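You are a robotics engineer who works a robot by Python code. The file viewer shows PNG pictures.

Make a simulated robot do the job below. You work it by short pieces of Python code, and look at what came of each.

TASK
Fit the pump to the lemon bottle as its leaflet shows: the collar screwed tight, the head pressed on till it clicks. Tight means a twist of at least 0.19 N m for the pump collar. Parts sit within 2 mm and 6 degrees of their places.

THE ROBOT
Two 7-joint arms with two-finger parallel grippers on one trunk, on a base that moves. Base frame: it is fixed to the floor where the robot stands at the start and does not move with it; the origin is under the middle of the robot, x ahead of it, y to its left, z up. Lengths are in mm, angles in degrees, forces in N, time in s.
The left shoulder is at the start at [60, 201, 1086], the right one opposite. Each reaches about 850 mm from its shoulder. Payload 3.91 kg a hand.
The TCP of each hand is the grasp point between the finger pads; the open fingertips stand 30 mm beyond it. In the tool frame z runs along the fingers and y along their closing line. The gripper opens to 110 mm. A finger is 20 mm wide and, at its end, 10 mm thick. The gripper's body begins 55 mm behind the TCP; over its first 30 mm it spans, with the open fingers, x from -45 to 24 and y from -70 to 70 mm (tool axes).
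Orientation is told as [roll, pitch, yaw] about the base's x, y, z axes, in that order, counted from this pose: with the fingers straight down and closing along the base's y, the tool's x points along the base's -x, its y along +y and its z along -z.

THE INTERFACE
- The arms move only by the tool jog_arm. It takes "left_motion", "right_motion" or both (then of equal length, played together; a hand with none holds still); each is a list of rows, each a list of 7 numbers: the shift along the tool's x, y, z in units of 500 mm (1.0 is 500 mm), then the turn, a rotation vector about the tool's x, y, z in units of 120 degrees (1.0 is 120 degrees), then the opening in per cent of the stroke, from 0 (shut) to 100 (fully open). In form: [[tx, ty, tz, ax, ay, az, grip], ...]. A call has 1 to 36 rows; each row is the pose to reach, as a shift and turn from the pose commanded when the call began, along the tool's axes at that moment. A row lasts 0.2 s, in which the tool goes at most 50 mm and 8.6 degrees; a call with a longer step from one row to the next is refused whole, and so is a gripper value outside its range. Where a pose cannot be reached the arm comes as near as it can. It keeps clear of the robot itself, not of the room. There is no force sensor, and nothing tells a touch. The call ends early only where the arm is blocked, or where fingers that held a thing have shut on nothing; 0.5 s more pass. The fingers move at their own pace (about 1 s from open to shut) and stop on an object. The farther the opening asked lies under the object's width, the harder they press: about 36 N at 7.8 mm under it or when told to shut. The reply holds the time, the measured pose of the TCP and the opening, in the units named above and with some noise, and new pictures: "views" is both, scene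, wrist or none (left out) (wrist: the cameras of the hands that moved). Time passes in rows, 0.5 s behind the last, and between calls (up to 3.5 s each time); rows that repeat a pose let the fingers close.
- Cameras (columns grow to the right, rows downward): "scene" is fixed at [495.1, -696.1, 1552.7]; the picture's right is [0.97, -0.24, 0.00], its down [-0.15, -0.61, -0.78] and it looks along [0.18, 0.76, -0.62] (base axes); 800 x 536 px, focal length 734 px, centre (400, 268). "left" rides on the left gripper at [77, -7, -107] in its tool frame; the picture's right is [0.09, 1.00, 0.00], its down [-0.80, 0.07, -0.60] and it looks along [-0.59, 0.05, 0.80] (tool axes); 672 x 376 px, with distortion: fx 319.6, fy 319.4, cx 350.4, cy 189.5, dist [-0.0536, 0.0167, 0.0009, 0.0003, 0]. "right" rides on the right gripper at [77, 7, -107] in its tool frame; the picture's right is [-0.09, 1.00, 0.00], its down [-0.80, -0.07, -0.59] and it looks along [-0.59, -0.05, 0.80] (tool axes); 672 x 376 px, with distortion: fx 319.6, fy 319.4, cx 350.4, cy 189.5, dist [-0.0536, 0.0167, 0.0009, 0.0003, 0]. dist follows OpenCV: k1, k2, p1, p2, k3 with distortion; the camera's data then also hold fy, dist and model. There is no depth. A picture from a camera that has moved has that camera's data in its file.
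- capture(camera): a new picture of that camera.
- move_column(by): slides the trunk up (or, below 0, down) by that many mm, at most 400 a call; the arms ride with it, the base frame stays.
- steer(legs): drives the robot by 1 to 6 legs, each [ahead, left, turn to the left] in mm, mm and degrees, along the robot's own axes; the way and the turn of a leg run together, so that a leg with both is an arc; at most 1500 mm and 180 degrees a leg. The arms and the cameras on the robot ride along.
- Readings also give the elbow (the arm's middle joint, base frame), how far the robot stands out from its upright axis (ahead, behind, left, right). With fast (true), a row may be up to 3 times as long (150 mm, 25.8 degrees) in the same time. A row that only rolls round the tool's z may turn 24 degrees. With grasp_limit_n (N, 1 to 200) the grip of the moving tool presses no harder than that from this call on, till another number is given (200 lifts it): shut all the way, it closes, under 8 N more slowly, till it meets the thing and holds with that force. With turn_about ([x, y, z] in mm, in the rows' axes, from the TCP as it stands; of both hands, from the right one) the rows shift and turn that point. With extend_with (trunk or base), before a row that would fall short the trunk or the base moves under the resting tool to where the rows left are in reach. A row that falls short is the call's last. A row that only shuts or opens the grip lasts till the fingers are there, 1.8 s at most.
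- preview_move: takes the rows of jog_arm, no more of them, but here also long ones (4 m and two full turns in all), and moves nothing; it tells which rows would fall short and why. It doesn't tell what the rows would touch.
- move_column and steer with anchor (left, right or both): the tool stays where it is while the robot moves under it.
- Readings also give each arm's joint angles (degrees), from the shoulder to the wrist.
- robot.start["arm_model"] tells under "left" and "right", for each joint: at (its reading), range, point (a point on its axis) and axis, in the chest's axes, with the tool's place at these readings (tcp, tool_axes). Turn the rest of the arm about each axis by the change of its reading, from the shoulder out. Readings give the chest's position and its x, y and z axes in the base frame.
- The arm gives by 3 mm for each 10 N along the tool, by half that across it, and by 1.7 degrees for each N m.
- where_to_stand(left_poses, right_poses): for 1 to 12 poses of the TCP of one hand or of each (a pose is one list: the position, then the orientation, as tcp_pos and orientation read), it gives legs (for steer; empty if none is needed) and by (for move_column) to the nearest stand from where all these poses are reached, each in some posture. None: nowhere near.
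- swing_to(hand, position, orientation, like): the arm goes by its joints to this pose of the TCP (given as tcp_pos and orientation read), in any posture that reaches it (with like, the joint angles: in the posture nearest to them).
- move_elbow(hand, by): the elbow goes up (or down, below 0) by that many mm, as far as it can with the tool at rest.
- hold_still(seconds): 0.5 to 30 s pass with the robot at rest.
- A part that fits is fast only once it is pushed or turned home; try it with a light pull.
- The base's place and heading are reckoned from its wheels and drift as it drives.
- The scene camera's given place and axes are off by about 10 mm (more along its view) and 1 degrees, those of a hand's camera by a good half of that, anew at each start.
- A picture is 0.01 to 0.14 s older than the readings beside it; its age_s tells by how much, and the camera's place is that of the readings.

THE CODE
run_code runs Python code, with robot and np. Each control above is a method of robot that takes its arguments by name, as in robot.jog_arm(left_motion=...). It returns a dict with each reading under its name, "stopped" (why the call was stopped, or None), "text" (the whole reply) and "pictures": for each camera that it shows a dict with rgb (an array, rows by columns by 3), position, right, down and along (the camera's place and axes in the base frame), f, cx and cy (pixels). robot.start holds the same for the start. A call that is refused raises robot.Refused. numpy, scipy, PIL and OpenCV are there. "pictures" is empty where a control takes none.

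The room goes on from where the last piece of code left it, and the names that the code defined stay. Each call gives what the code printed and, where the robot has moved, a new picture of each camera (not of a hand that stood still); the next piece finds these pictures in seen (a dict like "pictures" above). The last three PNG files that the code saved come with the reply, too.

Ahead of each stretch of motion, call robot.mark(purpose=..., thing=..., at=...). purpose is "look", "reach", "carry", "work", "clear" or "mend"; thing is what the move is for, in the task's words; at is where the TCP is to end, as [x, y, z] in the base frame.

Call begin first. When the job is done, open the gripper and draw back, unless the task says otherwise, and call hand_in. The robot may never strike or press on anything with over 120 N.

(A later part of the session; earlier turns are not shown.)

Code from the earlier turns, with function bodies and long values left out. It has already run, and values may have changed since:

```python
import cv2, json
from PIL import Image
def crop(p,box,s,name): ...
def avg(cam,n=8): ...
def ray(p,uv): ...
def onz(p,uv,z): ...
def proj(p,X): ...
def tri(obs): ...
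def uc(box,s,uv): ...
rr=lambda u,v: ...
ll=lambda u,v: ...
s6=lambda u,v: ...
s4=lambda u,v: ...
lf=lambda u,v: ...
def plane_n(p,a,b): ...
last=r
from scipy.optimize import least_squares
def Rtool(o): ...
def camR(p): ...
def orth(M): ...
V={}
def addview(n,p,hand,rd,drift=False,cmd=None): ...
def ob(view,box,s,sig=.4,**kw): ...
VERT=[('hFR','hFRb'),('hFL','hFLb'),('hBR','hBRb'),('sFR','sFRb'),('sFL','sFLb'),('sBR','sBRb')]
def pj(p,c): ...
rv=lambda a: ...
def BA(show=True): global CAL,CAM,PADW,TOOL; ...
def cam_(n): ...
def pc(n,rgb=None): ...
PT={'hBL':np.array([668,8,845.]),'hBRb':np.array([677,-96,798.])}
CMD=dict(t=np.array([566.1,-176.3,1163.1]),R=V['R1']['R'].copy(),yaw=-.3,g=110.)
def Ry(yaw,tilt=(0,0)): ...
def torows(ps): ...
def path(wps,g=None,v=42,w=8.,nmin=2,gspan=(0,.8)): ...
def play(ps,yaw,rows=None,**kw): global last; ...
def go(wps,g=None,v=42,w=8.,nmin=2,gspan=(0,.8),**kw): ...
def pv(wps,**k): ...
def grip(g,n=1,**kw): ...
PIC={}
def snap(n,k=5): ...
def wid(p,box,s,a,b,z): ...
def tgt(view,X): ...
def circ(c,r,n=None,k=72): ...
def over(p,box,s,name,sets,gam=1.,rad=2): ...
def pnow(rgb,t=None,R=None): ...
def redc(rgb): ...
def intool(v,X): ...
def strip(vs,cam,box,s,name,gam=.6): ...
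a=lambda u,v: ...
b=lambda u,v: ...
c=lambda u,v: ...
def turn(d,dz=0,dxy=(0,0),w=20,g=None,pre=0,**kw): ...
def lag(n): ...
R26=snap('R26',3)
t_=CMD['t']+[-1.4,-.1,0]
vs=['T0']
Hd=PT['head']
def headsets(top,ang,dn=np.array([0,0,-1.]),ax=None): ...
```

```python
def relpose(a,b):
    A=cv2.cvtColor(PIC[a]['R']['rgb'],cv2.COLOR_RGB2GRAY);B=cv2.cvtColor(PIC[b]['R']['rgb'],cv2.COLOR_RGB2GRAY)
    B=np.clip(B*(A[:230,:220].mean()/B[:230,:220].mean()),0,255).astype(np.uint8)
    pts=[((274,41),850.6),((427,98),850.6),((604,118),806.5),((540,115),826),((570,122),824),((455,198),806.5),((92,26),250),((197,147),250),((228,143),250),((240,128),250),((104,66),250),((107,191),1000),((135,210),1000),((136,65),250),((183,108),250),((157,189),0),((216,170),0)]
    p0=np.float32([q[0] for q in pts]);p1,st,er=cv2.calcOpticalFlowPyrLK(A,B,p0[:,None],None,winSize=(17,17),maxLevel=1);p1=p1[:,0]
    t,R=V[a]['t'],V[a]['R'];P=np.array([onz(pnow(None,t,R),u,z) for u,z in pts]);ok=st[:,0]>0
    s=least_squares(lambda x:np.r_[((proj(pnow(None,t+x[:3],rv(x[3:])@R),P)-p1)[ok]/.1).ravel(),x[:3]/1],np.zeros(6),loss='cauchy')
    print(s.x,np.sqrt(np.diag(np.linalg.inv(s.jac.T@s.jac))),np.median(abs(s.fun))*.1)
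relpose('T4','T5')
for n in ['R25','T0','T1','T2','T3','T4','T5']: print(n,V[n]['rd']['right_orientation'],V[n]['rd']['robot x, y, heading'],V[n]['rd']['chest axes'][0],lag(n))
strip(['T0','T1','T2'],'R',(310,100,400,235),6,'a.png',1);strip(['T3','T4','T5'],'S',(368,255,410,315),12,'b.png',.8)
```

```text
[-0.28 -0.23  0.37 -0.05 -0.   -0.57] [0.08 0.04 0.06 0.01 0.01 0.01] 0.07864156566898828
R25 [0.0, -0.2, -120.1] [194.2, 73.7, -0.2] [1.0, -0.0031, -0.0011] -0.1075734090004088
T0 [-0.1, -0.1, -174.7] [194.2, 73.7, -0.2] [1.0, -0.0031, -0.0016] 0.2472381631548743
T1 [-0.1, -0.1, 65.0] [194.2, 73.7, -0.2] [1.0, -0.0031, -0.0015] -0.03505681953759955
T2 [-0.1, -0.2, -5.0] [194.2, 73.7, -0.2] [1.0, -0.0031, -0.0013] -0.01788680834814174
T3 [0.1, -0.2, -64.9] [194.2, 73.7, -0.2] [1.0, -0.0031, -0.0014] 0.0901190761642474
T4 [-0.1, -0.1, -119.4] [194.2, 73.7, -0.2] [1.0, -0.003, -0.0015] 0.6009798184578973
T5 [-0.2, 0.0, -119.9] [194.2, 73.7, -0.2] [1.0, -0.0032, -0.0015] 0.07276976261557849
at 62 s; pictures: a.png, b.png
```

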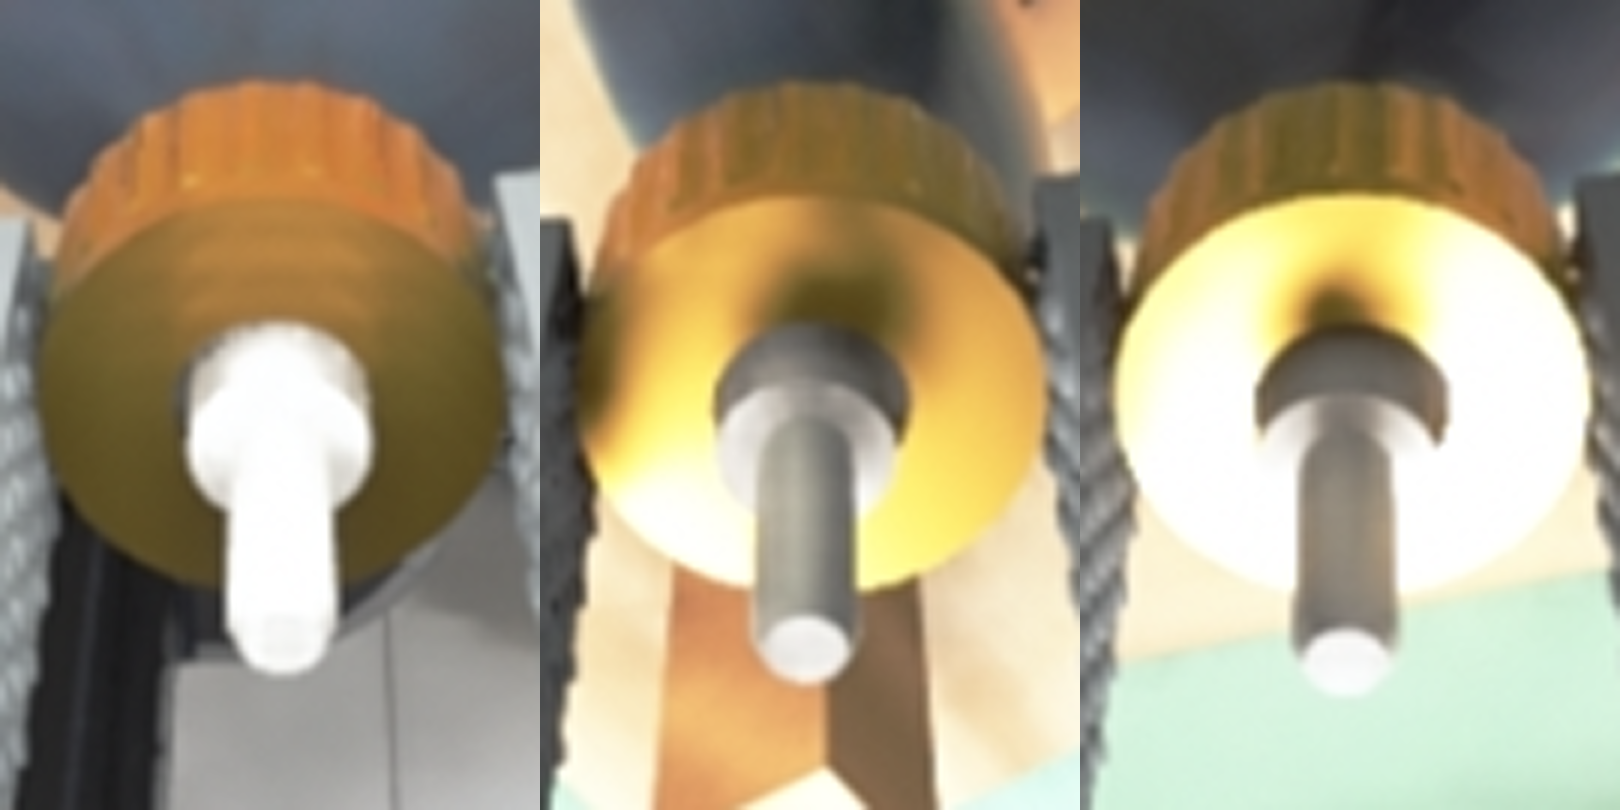

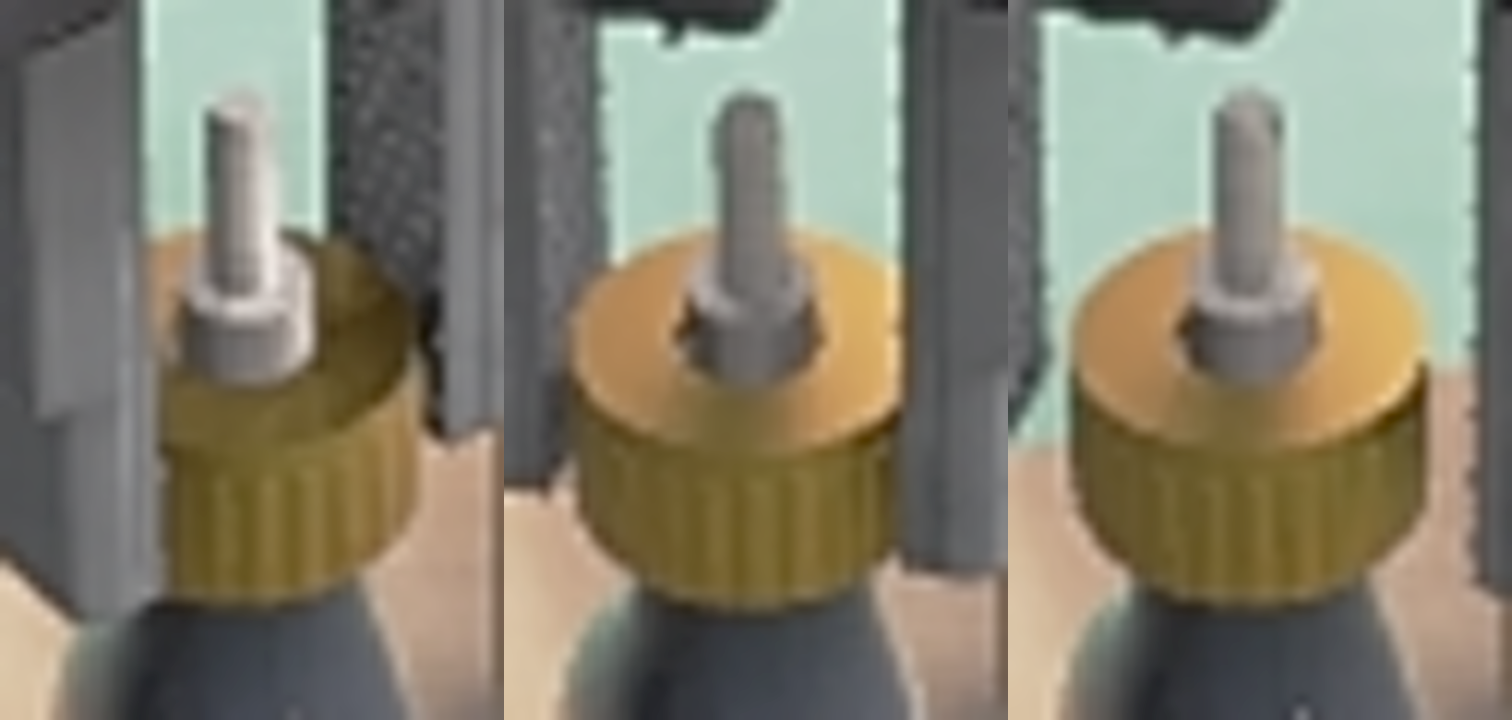

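```python
wp=[[622.5,-59.1,1066,-96],[680,-125,1050,0],[738,-193,950,100],[746.2,-201.6,885,133]]
pv(wp,g=44,w=8.4)
robot.mark(purpose='reach',thing='pump head',at=[745.6,-200.9,846])
go(wp,g=44,w=8.4)
H1=snap('H1');crop(H1,(0,0,672,376),2,'a.png');crop(H1,(290,40,420,190),8,'b.png');crop(PIC['H1']['L'],(60,10,240,160),7,'c.png')
```

```text
32 right hand would fall short: row 23, 24, 25, 26, 27, 28, 29, 30, 31, 32 (row 23: joint 7 at its end (1 is at the shoulder); short by 3.0 mm and 71.0 degrees; another posture of the arm reaches the last pose; with extend_with the robot looks for a place from which the rows are in reach)
t 68.5 stop None cmd [ 746.2 -201.6  885. ] 133.0 err [0.  1.  1.3] [ 0.14 -0.15  0.3 ] gap 44.8 q [23.3, 51.0, 26.5, 80.9, -48.4, 59.4, -111.0] elbow [490.5, -302.5, 1249.5] chest [195.8, 69.5, 1085.4]
at 68 s; pictures: scene, right, a.png, b.png, c.png
```

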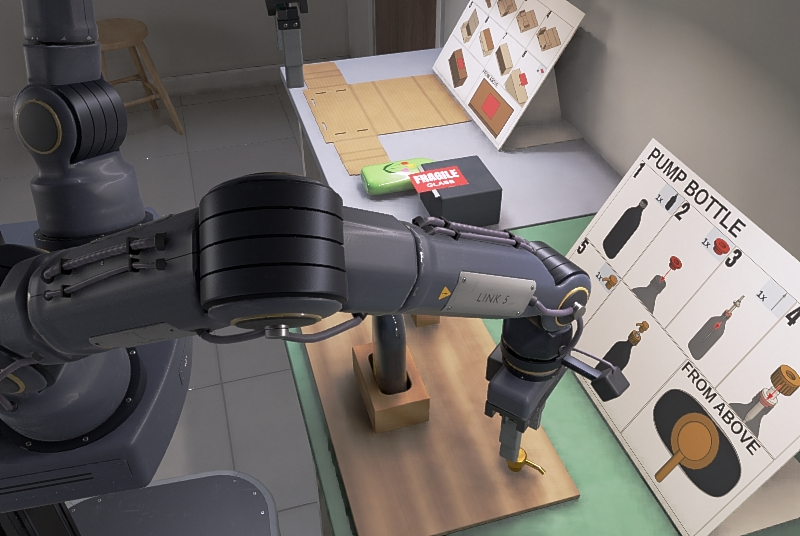

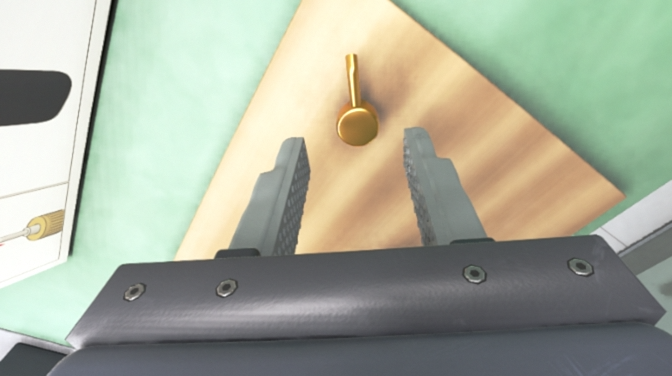

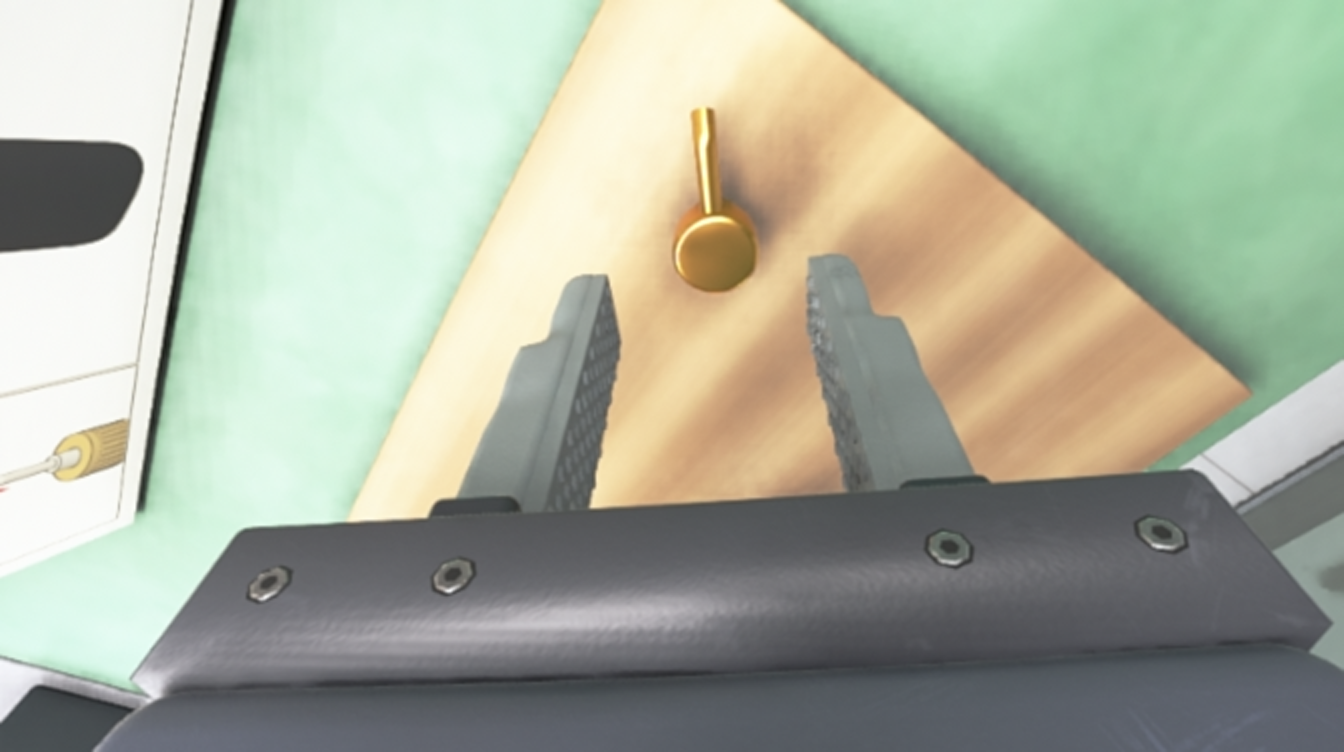

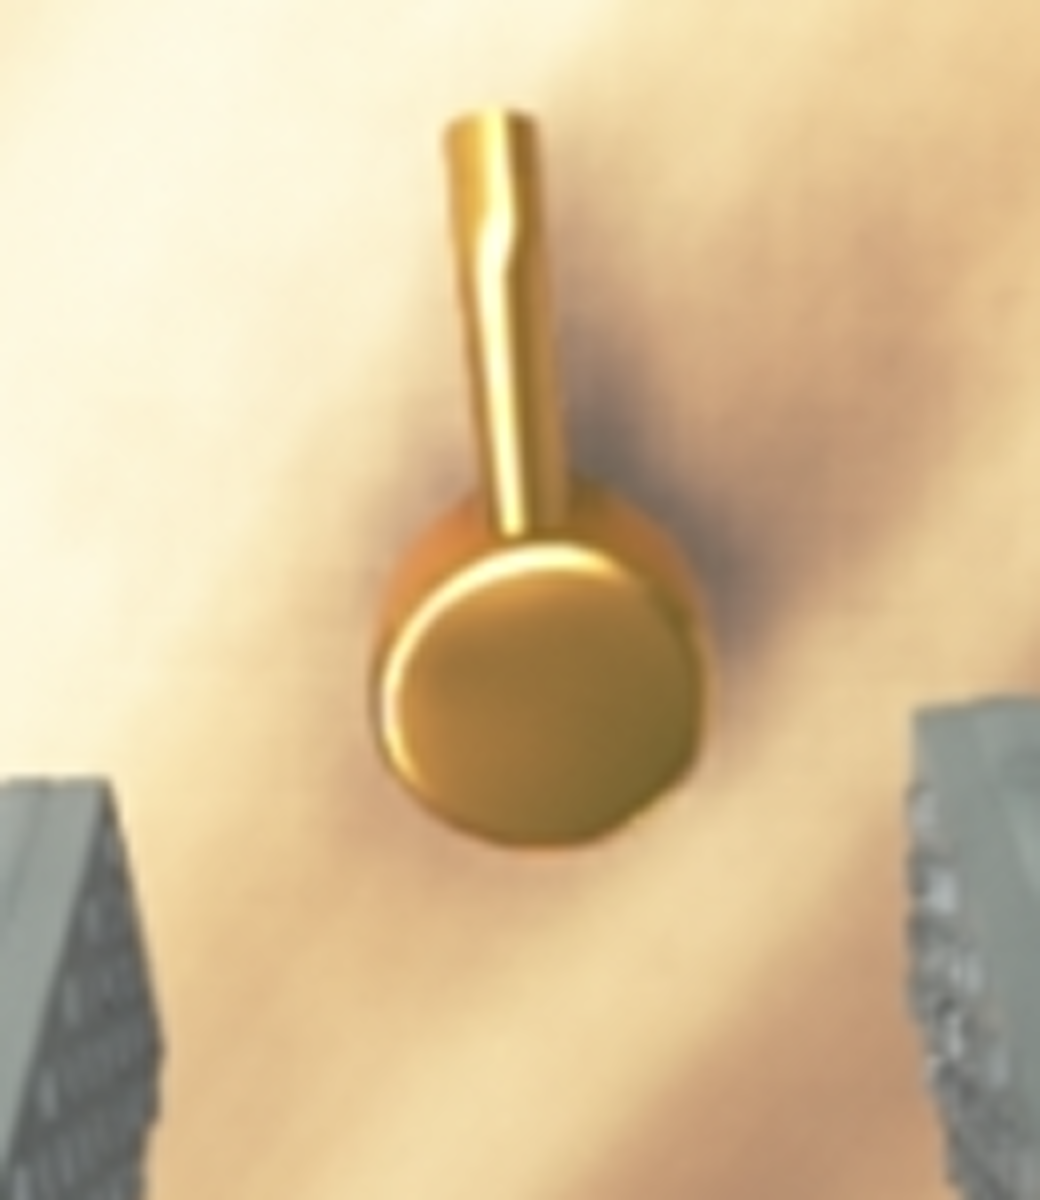

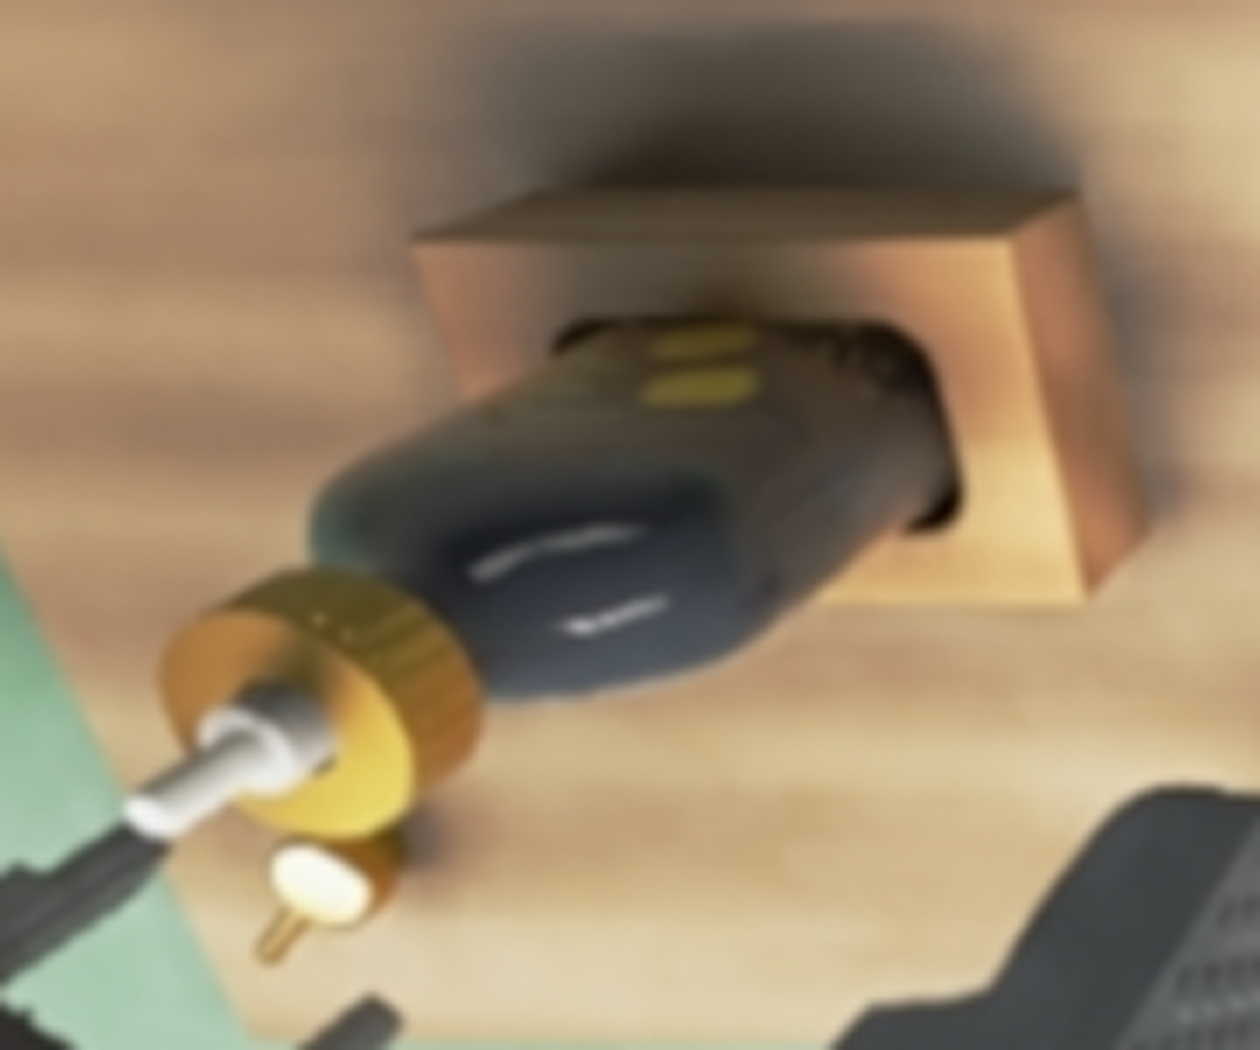

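```python
ob('H1',(290,40),8,head=(539,698));ob('H1',(0,0),2,sig=.5,bFR=(1252,396))
p=pnow(None);zt=V['H1']['t'][2]-PT['head'][2]
hc=onz(p,uc((290,40),8,(539,698)),zt+.5);nt=onz(p,uc((290,40),8,(491,125)),zt+9);print(zt,hc,nt,np.degrees(np.arctan2(nt[1]-hc[1],nt[0]-hc[0])))
T=CMD['t']+CMD['R']@[hc[0],hc[1],zt-16.5];print(T)
assert np.linalg.norm(T-[746.2,-201.6,844.5])<3.5
robot.mark(purpose='reach',thing='pump head',at=T.tolist())
go([[*T,133]],g=40,v=20)
H2=snap('H2')
tp=np.array([0,0,16.5]);over(pnow(H2['rgb']),(290,50,420,210),7,'a.png',headsets(tp,0,np.array([0,0,1.])));crop(PIC['H2']['S'],(480,420,560,500),11,'b.png')
```

```text
56.99404668003706 [-1.05  1.26 57.49] [34.58  1.28 65.99] 0.027786088629404685
[ 744.56 -201.69  844.51]
t 69.8 stop None cmd [ 744.56 -201.69  844.51] 133.0 err [-0.36  1.99  0.99] [0.29 0.13 0.2 ] gap 38.9 q [24.3, 55.2, 25.6, 81.0, -51.4, 56.0, -109.4] elbow [506.6, -303.5, 1226.7] chest [196.0, 69.0, 1085.8]
at 70 s; pictures: scene, right, a.png, b.png
```

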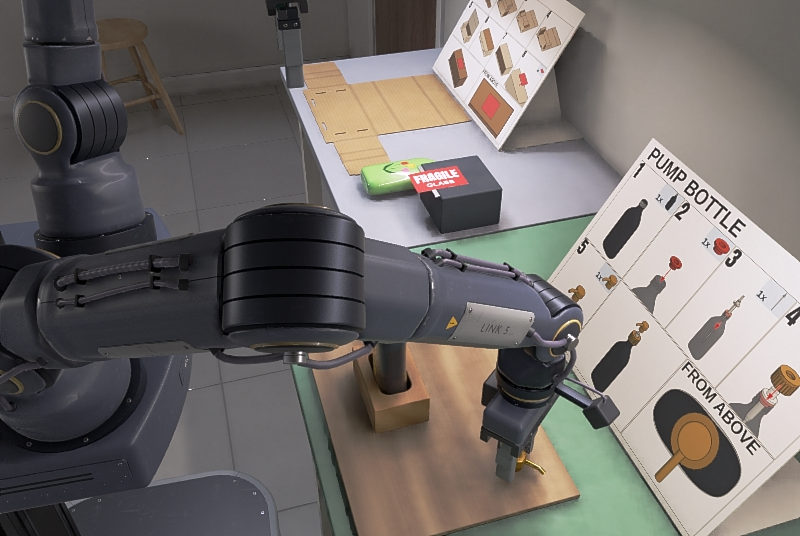

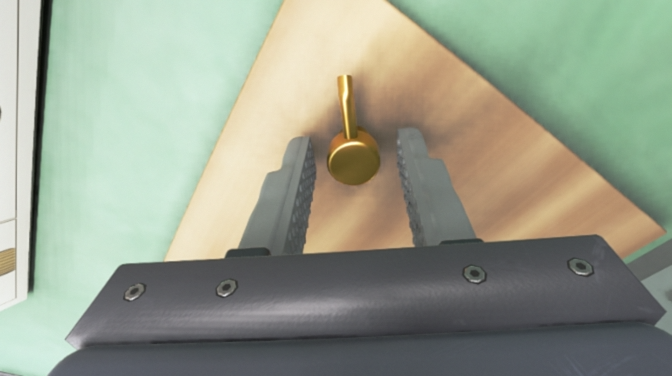

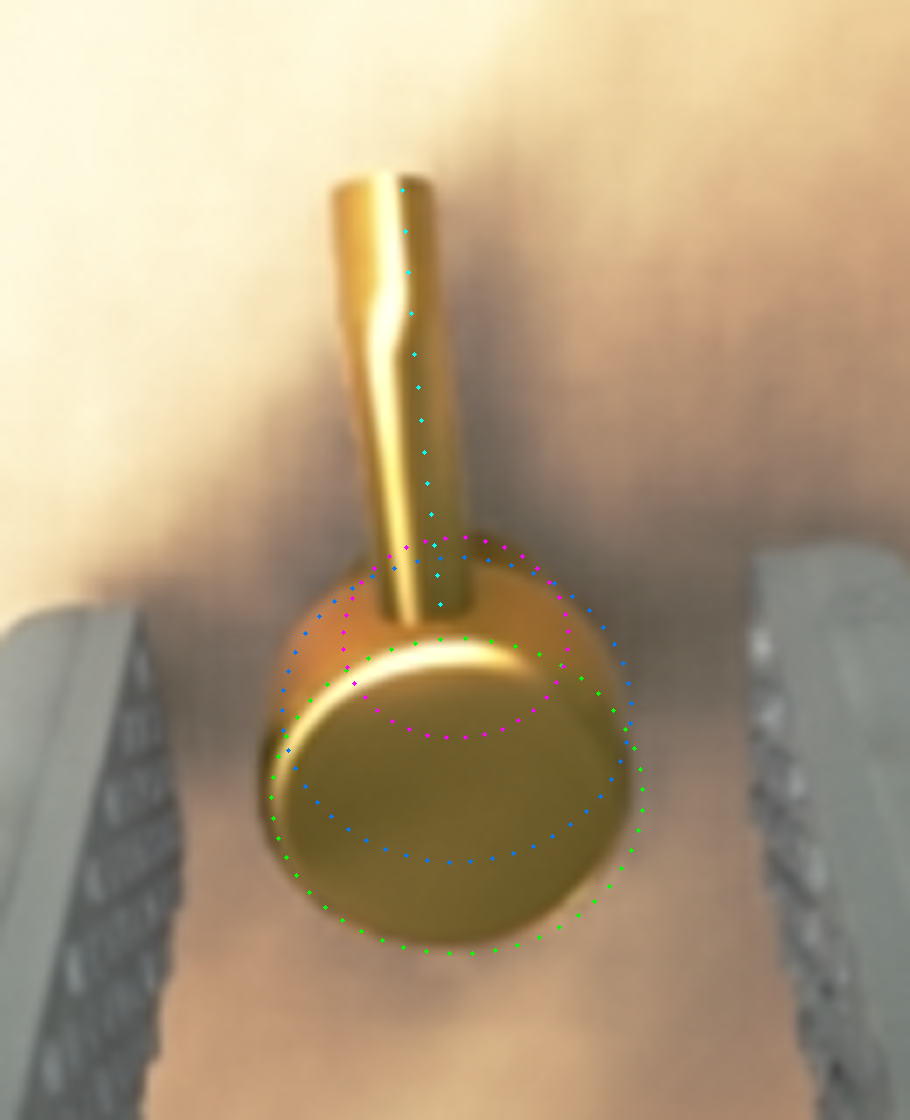

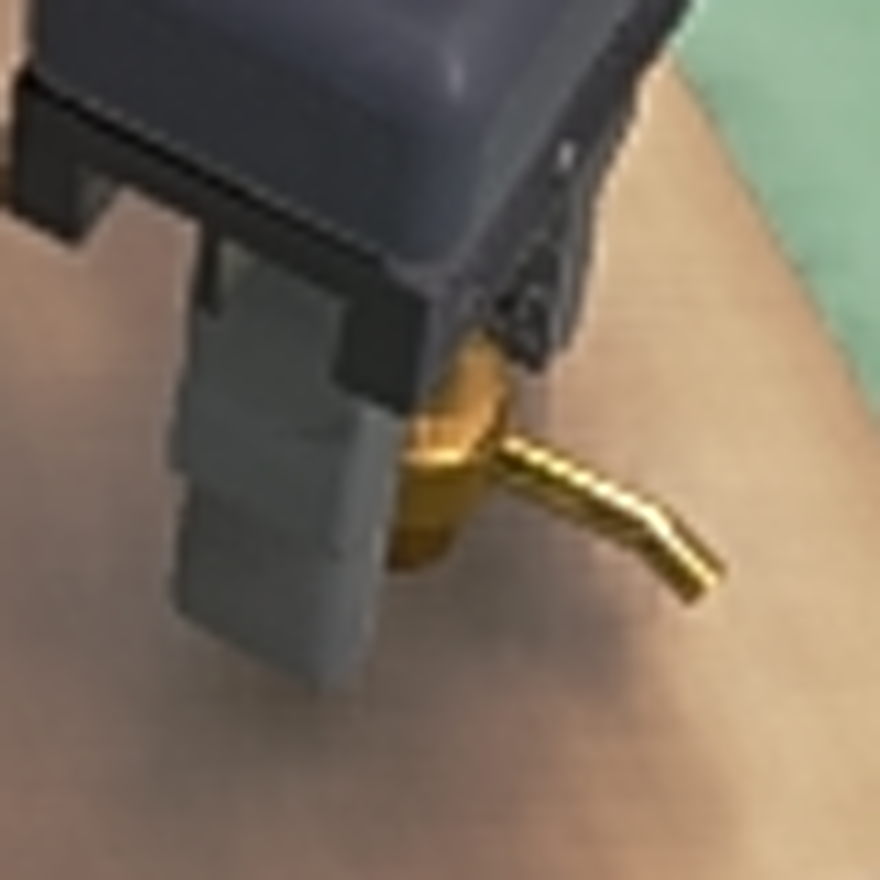

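```python
x,y=CMD['t'][:2];wp=[[x,y,875,130],[725,-180,1000,85],[670,-113,1076,35],[622.8,-58.8,1078,0.5]]
pv(wp,w=8.4)
grip(0,grasp_limit_n=36)
H3=snap('H3',3)
if 19<last['right_finger_gap']<25:
    robot.mark(purpose='carry',thing='pump head',at=[622.3,-58,1066])
    go(wp,w=8.4)
    H4=snap('H4');crop(H4,(270,0,440,200),6,'a.png');crop(PIC['H4']['S'],(345,220,425,320),11,'b.png');crop(PIC['H4']['L'],(10,70,150,190),8,'c.png')
```

```text
18 every row is in reach
t 70.4 stop None cmd [ 744.56 -201.69  844.51] 133.0 err [-0.66  1.89  1.29] [ 0.06 -0.21  0.3 ] gap 21.8 q [24.4, 54.9, 25.5, 81.5, -51.7, 55.3, -109.0] elbow [505.7, -305.7, 1230.9] chest [196.0, 69.0, 1085.8]
t 74.6 stop None cmd [ 622.8  -58.8 1078. ] 0.5 err [-0.8  1.   0.4] [-0.2 -0.1  0.1] gap 22.0 q [-9.9, 21.3, 13.9, 98.9, -25.0, 70.5, 33.0] elbow [374.2, -220.0, 1389.8] chest [195.5, 69.4, 1086.1]
at 75 s; pictures: scene, right, a.png, b.png, c.png
```

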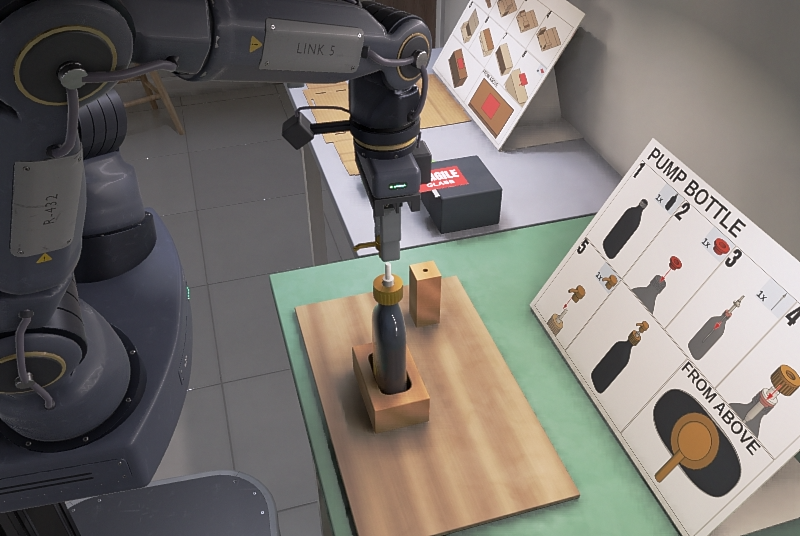

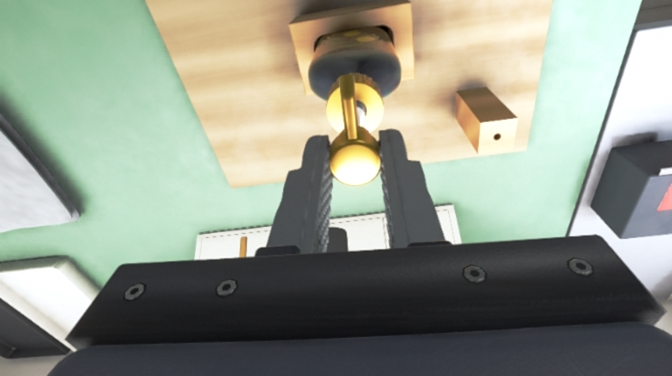

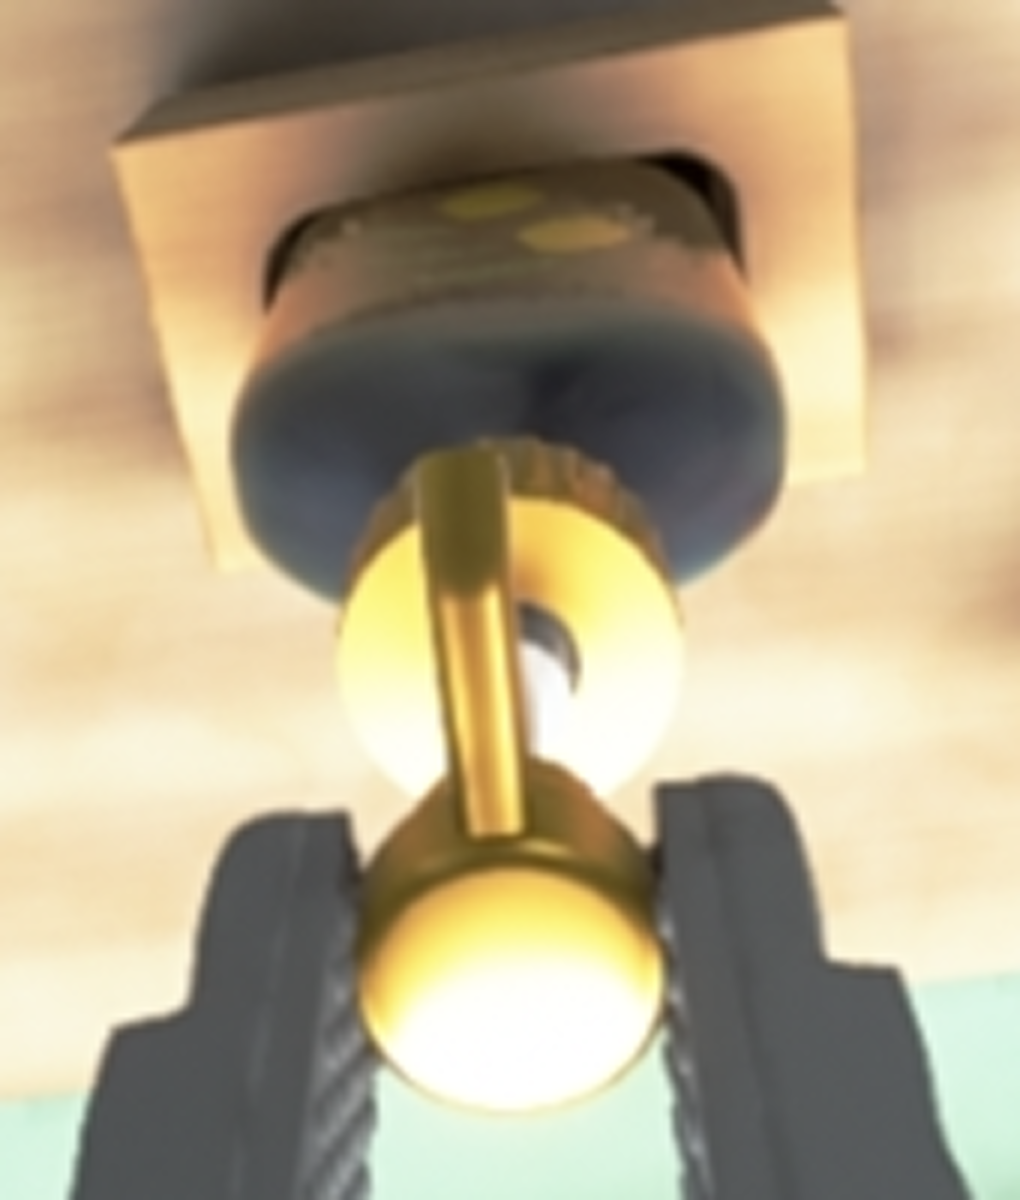

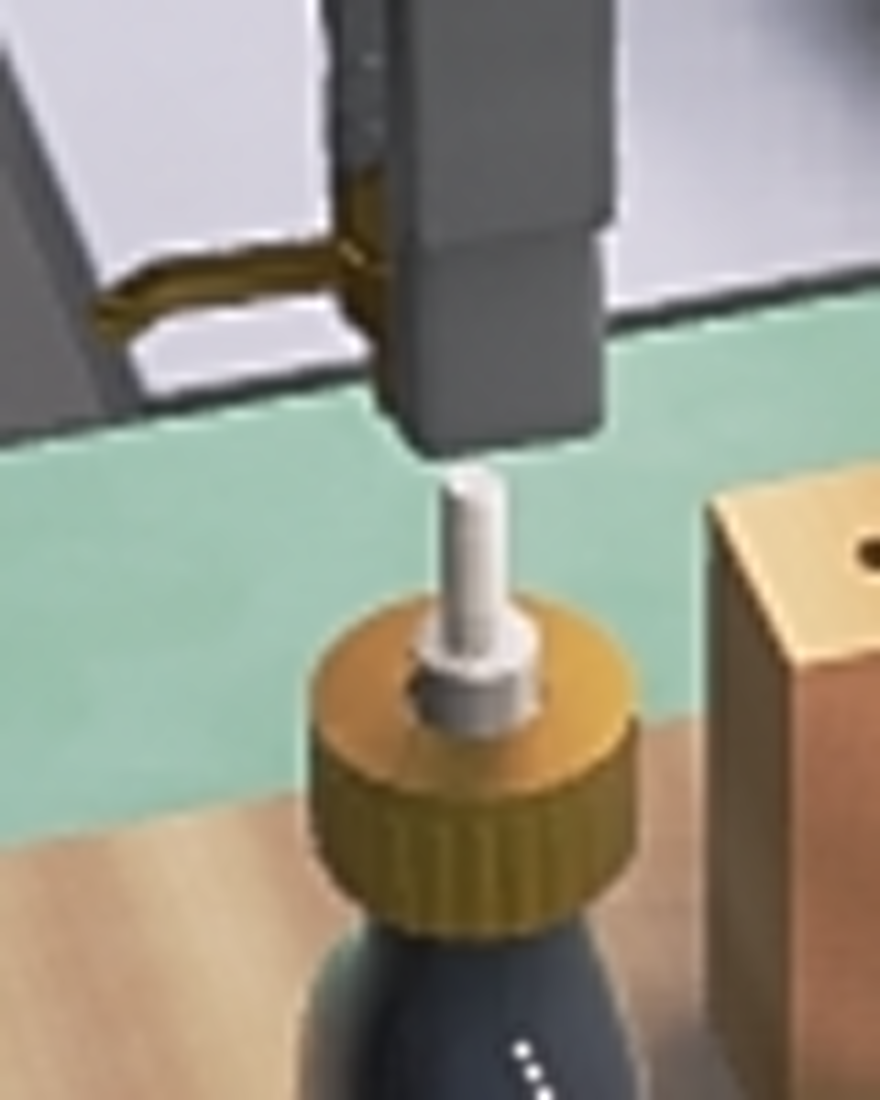

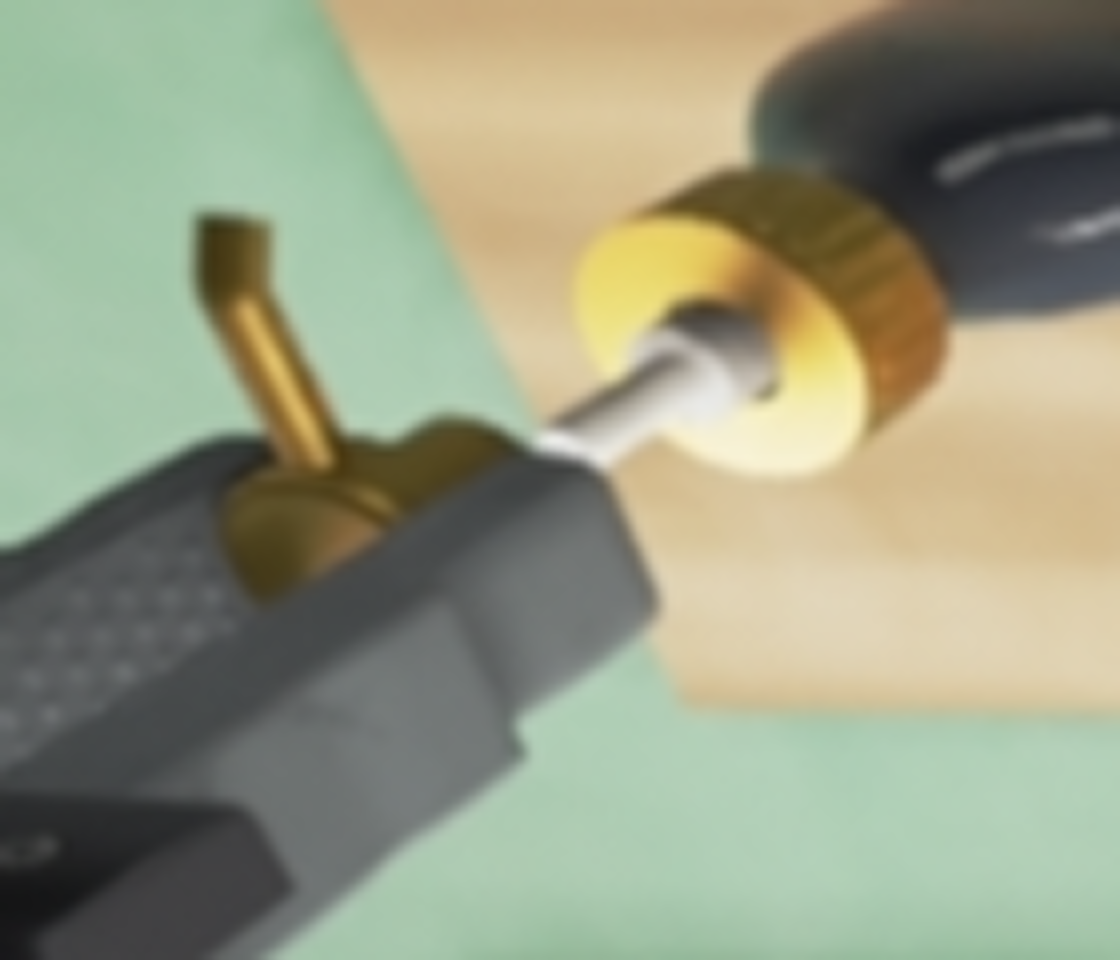

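```python
ob('H4',(270,0),6,hFR=(110,149),hFL=(848,14),hBR=(218,570),hBL=(865,472),hFRb=(166,97),col2=(512,668))
ob('H4',(0,0),1,sig=.7,sthole=(497,136),bBR=(230,187))
ob('S',(345,220),11,col2=(475,695),stem2=(474,482));ob('L1',(10,70),8,sig=.7,col2=(720,345));ob('L1',(60,10),7,sig=.7,stem2=(153,818))
PT['stem2']=np.array([622.3,-58,1027]);VERT.append(('stem2','col2'))
BA(['col2','stem2','stem','flg','hFR','hFL','hBR','hBL'])
print('stem in tool',intool('H4',PT['stem2']),'collar',intool('H4',PT['col2']))
def topdown(p,c,z,half=45,s=.1):
    gx,gy=np.meshgrid(np.arange(-half,half,s),np.arange(-30,30,s))
    P=np.stack([c[0]+gy,c[1]+gx,0*gx+z],-1).reshape(-1,3)
    uv=pj(p,(P-p['position'])@camR(p)).reshape(gx.shape+(2,)).astype(np.float32)
    return cv2.remap(p['rgb'],uv[...,0],uv[...,1],cv2.INTER_CUBIC)
def fityaw(p,c,z=940):
    im=topdown(p,c,z);g=cv2.GaussianBlur(im[...,0].astype(np.float32),(0,0),3);pts=[]
    for sgn in (1,-1):
        for a in np.radians(np.arange(-4,33,1.)):
            r=np.arange(24,42,.05);u=450+sgn*r*np.cos(a)*10;v=300+r*np.sin(a)*10
            pr=cv2.remap(g,u[None].astype(np.float32),v[None].astype(np.float32),cv2.INTER_LINEAR)[0];k=np.argmax(np.gradient(cv2.GaussianBlur(pr[None],(0,0),4)[0]))
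            pts.append(((u[k]-450)/10,(v[k]-300)/10))
    pts=np.array(pts)
    def f(x):
        th=np.radians(x[0]);yy=(pts[:,0]-x[4])*np.cos(th)-pts[:,1]*np.sin(th);xx=(pts[:,0]-x[4])*np.sin(th)+pts[:,1]*np.cos(th)
        return ((abs(yy/x[1])**x[3]+abs(xx/x[2])**x[3])**(1/x[3])-1)*30
    s=least_squares(f,[2,35,18,3,0],loss='soft_l1',f_scale=.2)
    for q in pts: cv2.circle(im,(int(q[0]*10+450),int(q[1]*10+300)),2,(0,255,0),-1)
    print('yaw fit',s.x,np.median(abs(s.fun)));return im
Image.fromarray(np.vstack([fityaw(pc('R16'),PT['flg']),fityaw(pc('H4'),PT['col2'])])).save('a.png')
t,R=TOOL['H4'];hs=[t+q@R.T for q in headsets(np.array([.3,0,16.5]),0,np.array([0,0,1.]))]+[circ(PT['stem2'],3.6,k=24),circ(PT['col2'],17.1)]
over(pc('H4'),(310,60,400,195),9,'b.png',hs,1.3);over(pc('S',PIC['H4']['S']['rgb']),(348,225,413,305),14,'c.png',hs,.7)
```

```text
cost 144.30470615067145 dof 347
R [-2.57 -1.09  4.    0.36  0.    0.44] [0.22 0.23 0.23 0.06 0.07 0.09]
L [-4.63 -7.84  5.35 -0.08  0.2  -0.41] S [ 4.07 -1.26 -7.85 -0.15  0.37  1.16] drift [ 0.25 -0.59 -0.02 -0.06]
R0 rms 0.49 [('hFRb', array([ 0.1, -1.6]))] (array([-0.07,  0.49,  0.46,  0.05, -0.02,  0.01]), array([ 372.12, -245.73, 1164.17]))
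L0 rms 0.32 [] (array([ 0.08, -0.52,  0.12, -0.02, -0.  , -0.  ]), array([ 356.31,  124.88, 1195.77]))
R1 rms 0.39 [('hFRb', array([ 0.4, -1.5]))] (array([-0.05,  0.68,  0.5 ,  0.07,  0.02, -0.03]), array([ 566.1 , -175.67, 1163.27]))
L1 rms 0.40 [('hFLb', array([ 1.1, -0.2])), ('gask', array([0.6, 1. ]))] (array([ 0.08,  0.27, -0.3 ,  0.03,  0.01,  0.02]), array([ 550.89,  194.88, 1194.86]))
R2 rms 0.30 [] (array([-0.67,  0.23, -0.04, -0.09, -0.01,  0.01]), array([ 714.21, -137.37,  886.28]))
R3 rms 0.25 [] (array([-0.42, -0.22,  0.15,  0.02,  0.01, -0.02]), array([ 712.17, -140.02,  843.19]))
R4 rms 0.25 [] (array([-0.01,  0.39,  0.2 , -0.03, -0.05,  0.02]), array([ 716.53, -129.46,  843.85]))
R6 rms 0.19 [] (array([-0.73,  0.61, -0.42, -0.01, -0.  ,  0.05]), array([ 622.59,  -57.11, 1068.81]))
R7 rms 0.19 [] (array([-0.07,  0.08, -0.18,  0.02, -0.01,  0.  ]), array([ 620.82,  -58.74, 1029.45]))
R8 rms 0.27 [] (array([-0.28, -0.89, -0.15, -0.04, -0.02, -0.05]), array([ 621.53,  -57.83, 1022.11]))
R9 rms 0.22 [] (array([ 0.58, -0.14,  0.4 ,  0.02, -0.04,  0.03]), array([ 621.05,  -57.31, 1030.85]))
R10 rms 0.23 [] (array([-1.12, -0.61, -0.42,  0.  ,  0.04, -0.07]), array([ 701.33,   78.11, 1057.41]))
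R16 rms 0.20 [] (array([ 0.48, -0.41,  0.42, -0.05,  0.02, -0.  ]), array([ 623.24,  -58.28, 1070.5 ]))
R17 rms 0.33 [] (array([ 0.69, -0.66,  0.28, -0.03,  0.01,  0.03]), array([696.14, -16.95, 886.76]))
R20 rms 0.40 [] (array([ 1.52,  0.16, -0.8 , -0.01, -0.05, -0.04]), array([ 624.41,  -57.19, 1074.65]))
H1 rms 0.19 [] (array([ 0.63, -0.03, -0.32,  0.  , -0.03,  0.04]), array([ 746.4 , -200.6 ,  886.02]))
H4 rms 0.45 [('hFR', array([ 0.6, -1. ])), ('hFRb', array([-1. ,  0.1]))] (array([-0.45,  0.48,  0.09,  0.03,  0.02, -0.  ]), array([ 621.27,  -57.84, 1079.14]))
S rms 0.30 [] 
col2 [622.54 -57.81 999.09] [0.42 0.38 0.71]
flg [622.62 -58.41 996.  ] [0.44 0.38 0.7 ]
hBL [653.59   1.39 851.4 ] [0.35 0.32 0.51]
hBR [ 661.47 -112.39  851.47] [0.31 0.27 0.51]
hFL [583.24  -3.37 851.49] [0.34 0.34 0.53]
hFR [ 591.59 -117.58  851.54] [0.31 0.31 0.52]
stem [ 623.03  -58.58 1027.17] [0.52 0.41 0.78]
stem2 [ 622.64  -57.79 1027.71] [0.44 0.41 0.73]
stem in tool [-1.35  0.16 51.43] collar [-1.24  0.2  80.05]
yaw fit [ 4.29 34.54 19.69  1.8   0.05] 0.15155632399964758
yaw fit [ 0.28 34.6  19.97  1.87 -0.03] 0.08958441307709009
at 75 s; pictures: a.png, b.png, c.png
```

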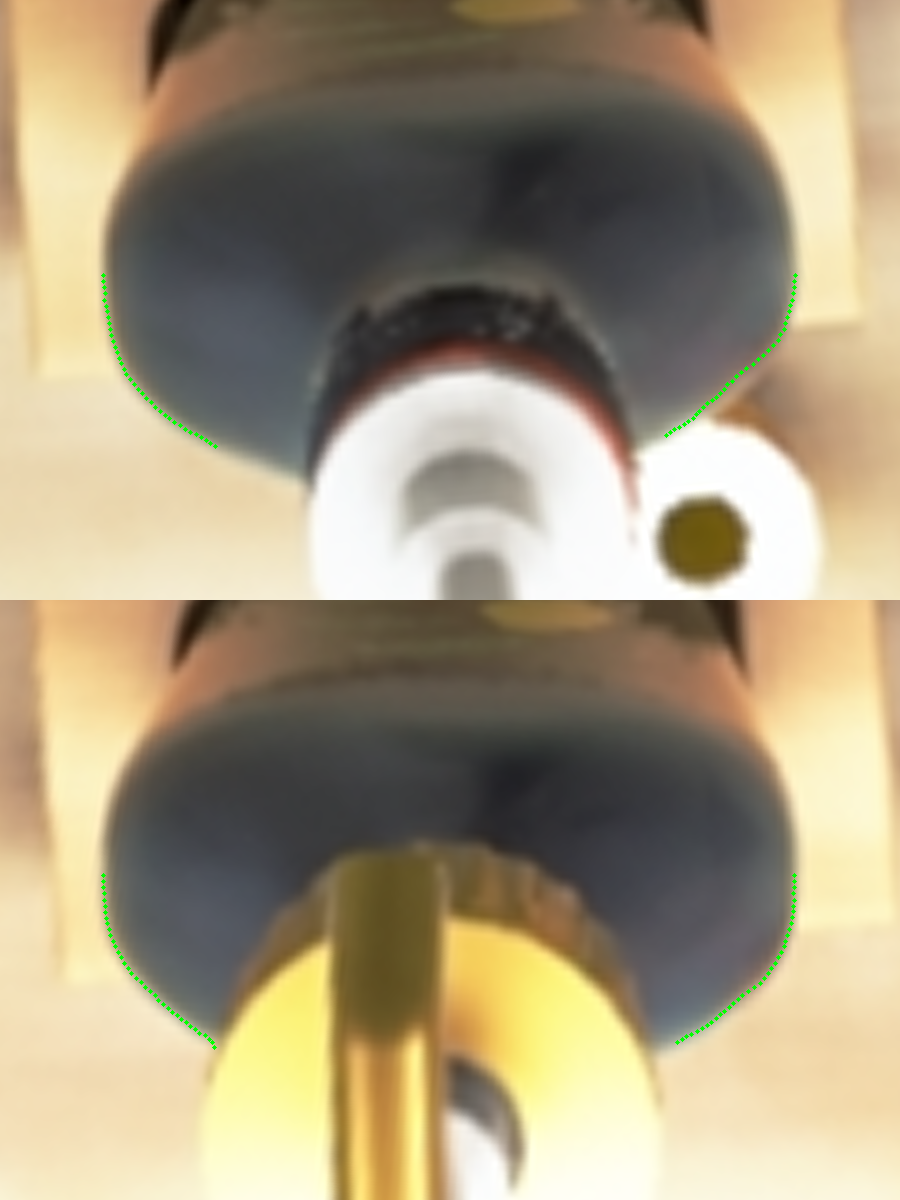

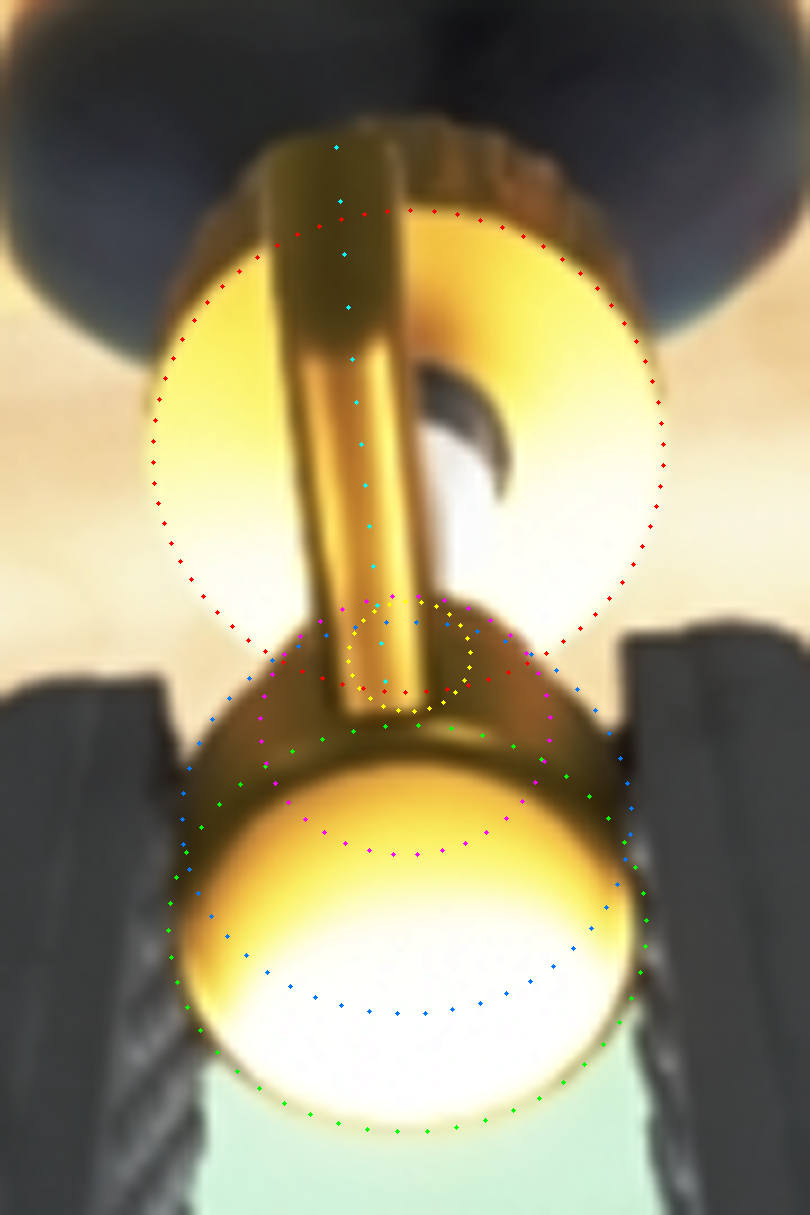

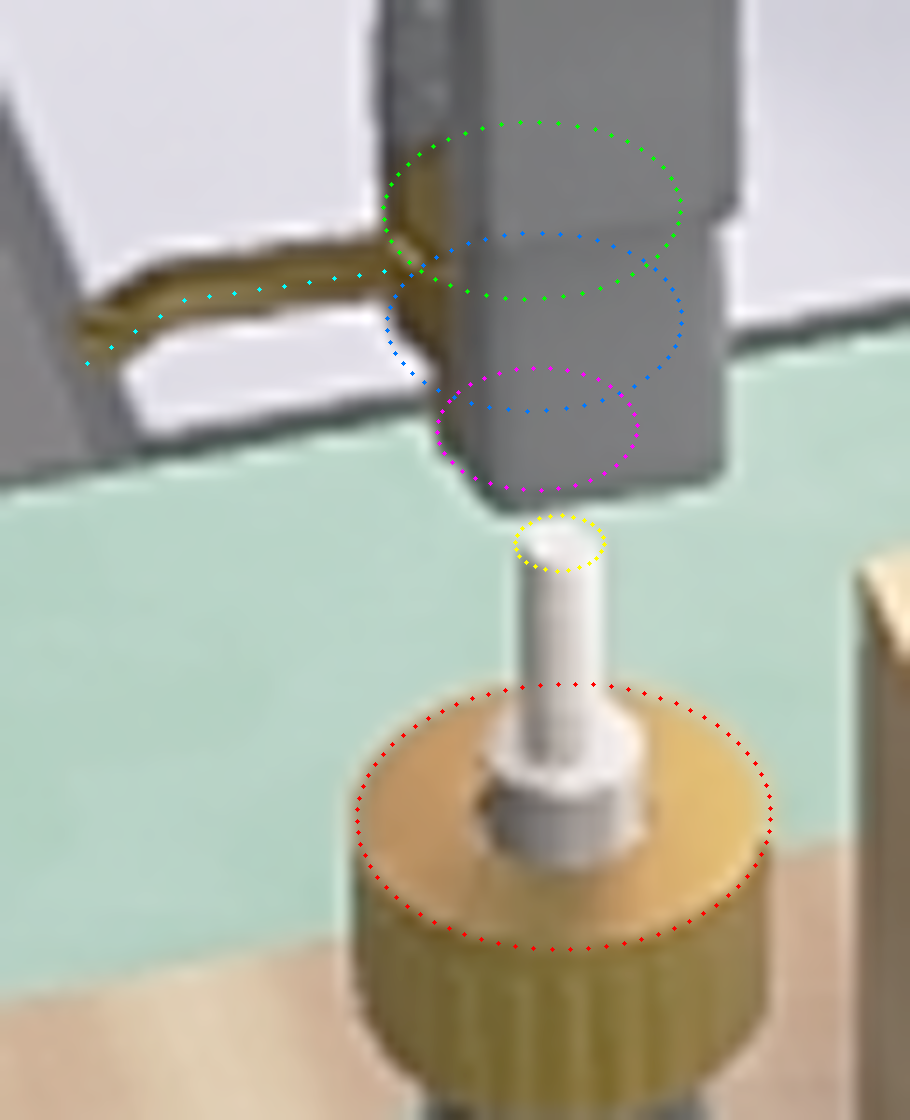

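```python
robot.mark(purpose='carry',thing='pump head',at=[622.8,-58,1062])
go([[624.5,-59.0,1070,0.1],[624.5,-59.0,1061,0.1]],v=4.5)
H5=snap('H5');print(V['H5']['t'])
strip(['H4','H5'],'R',(300,20,410,200),7,'a.png',1.2);strip(['H4','H5'],'S',(348,225,413,315),12,'b.png',.7);strip(['H4','H5'],'L',(25,80,135,160),7,'c.png',.8)
```

```text
t 76.1 stop None cmd [ 624.5  -59.  1061. ] 0.1 err [-0.4  1.1  2. ] [-0.1 -0.1 -0.1] gap 22.0 q [-9.6, 22.6, 13.3, 100.0, -25.7, 68.0, 33.8] elbow [382.6, -220.4, 1386.8] chest [195.5, 69.3, 1085.9]
[ 623.49  -58.   1063.32]
at 76 s; pictures: scene, right, a.png, b.png, c.png
```

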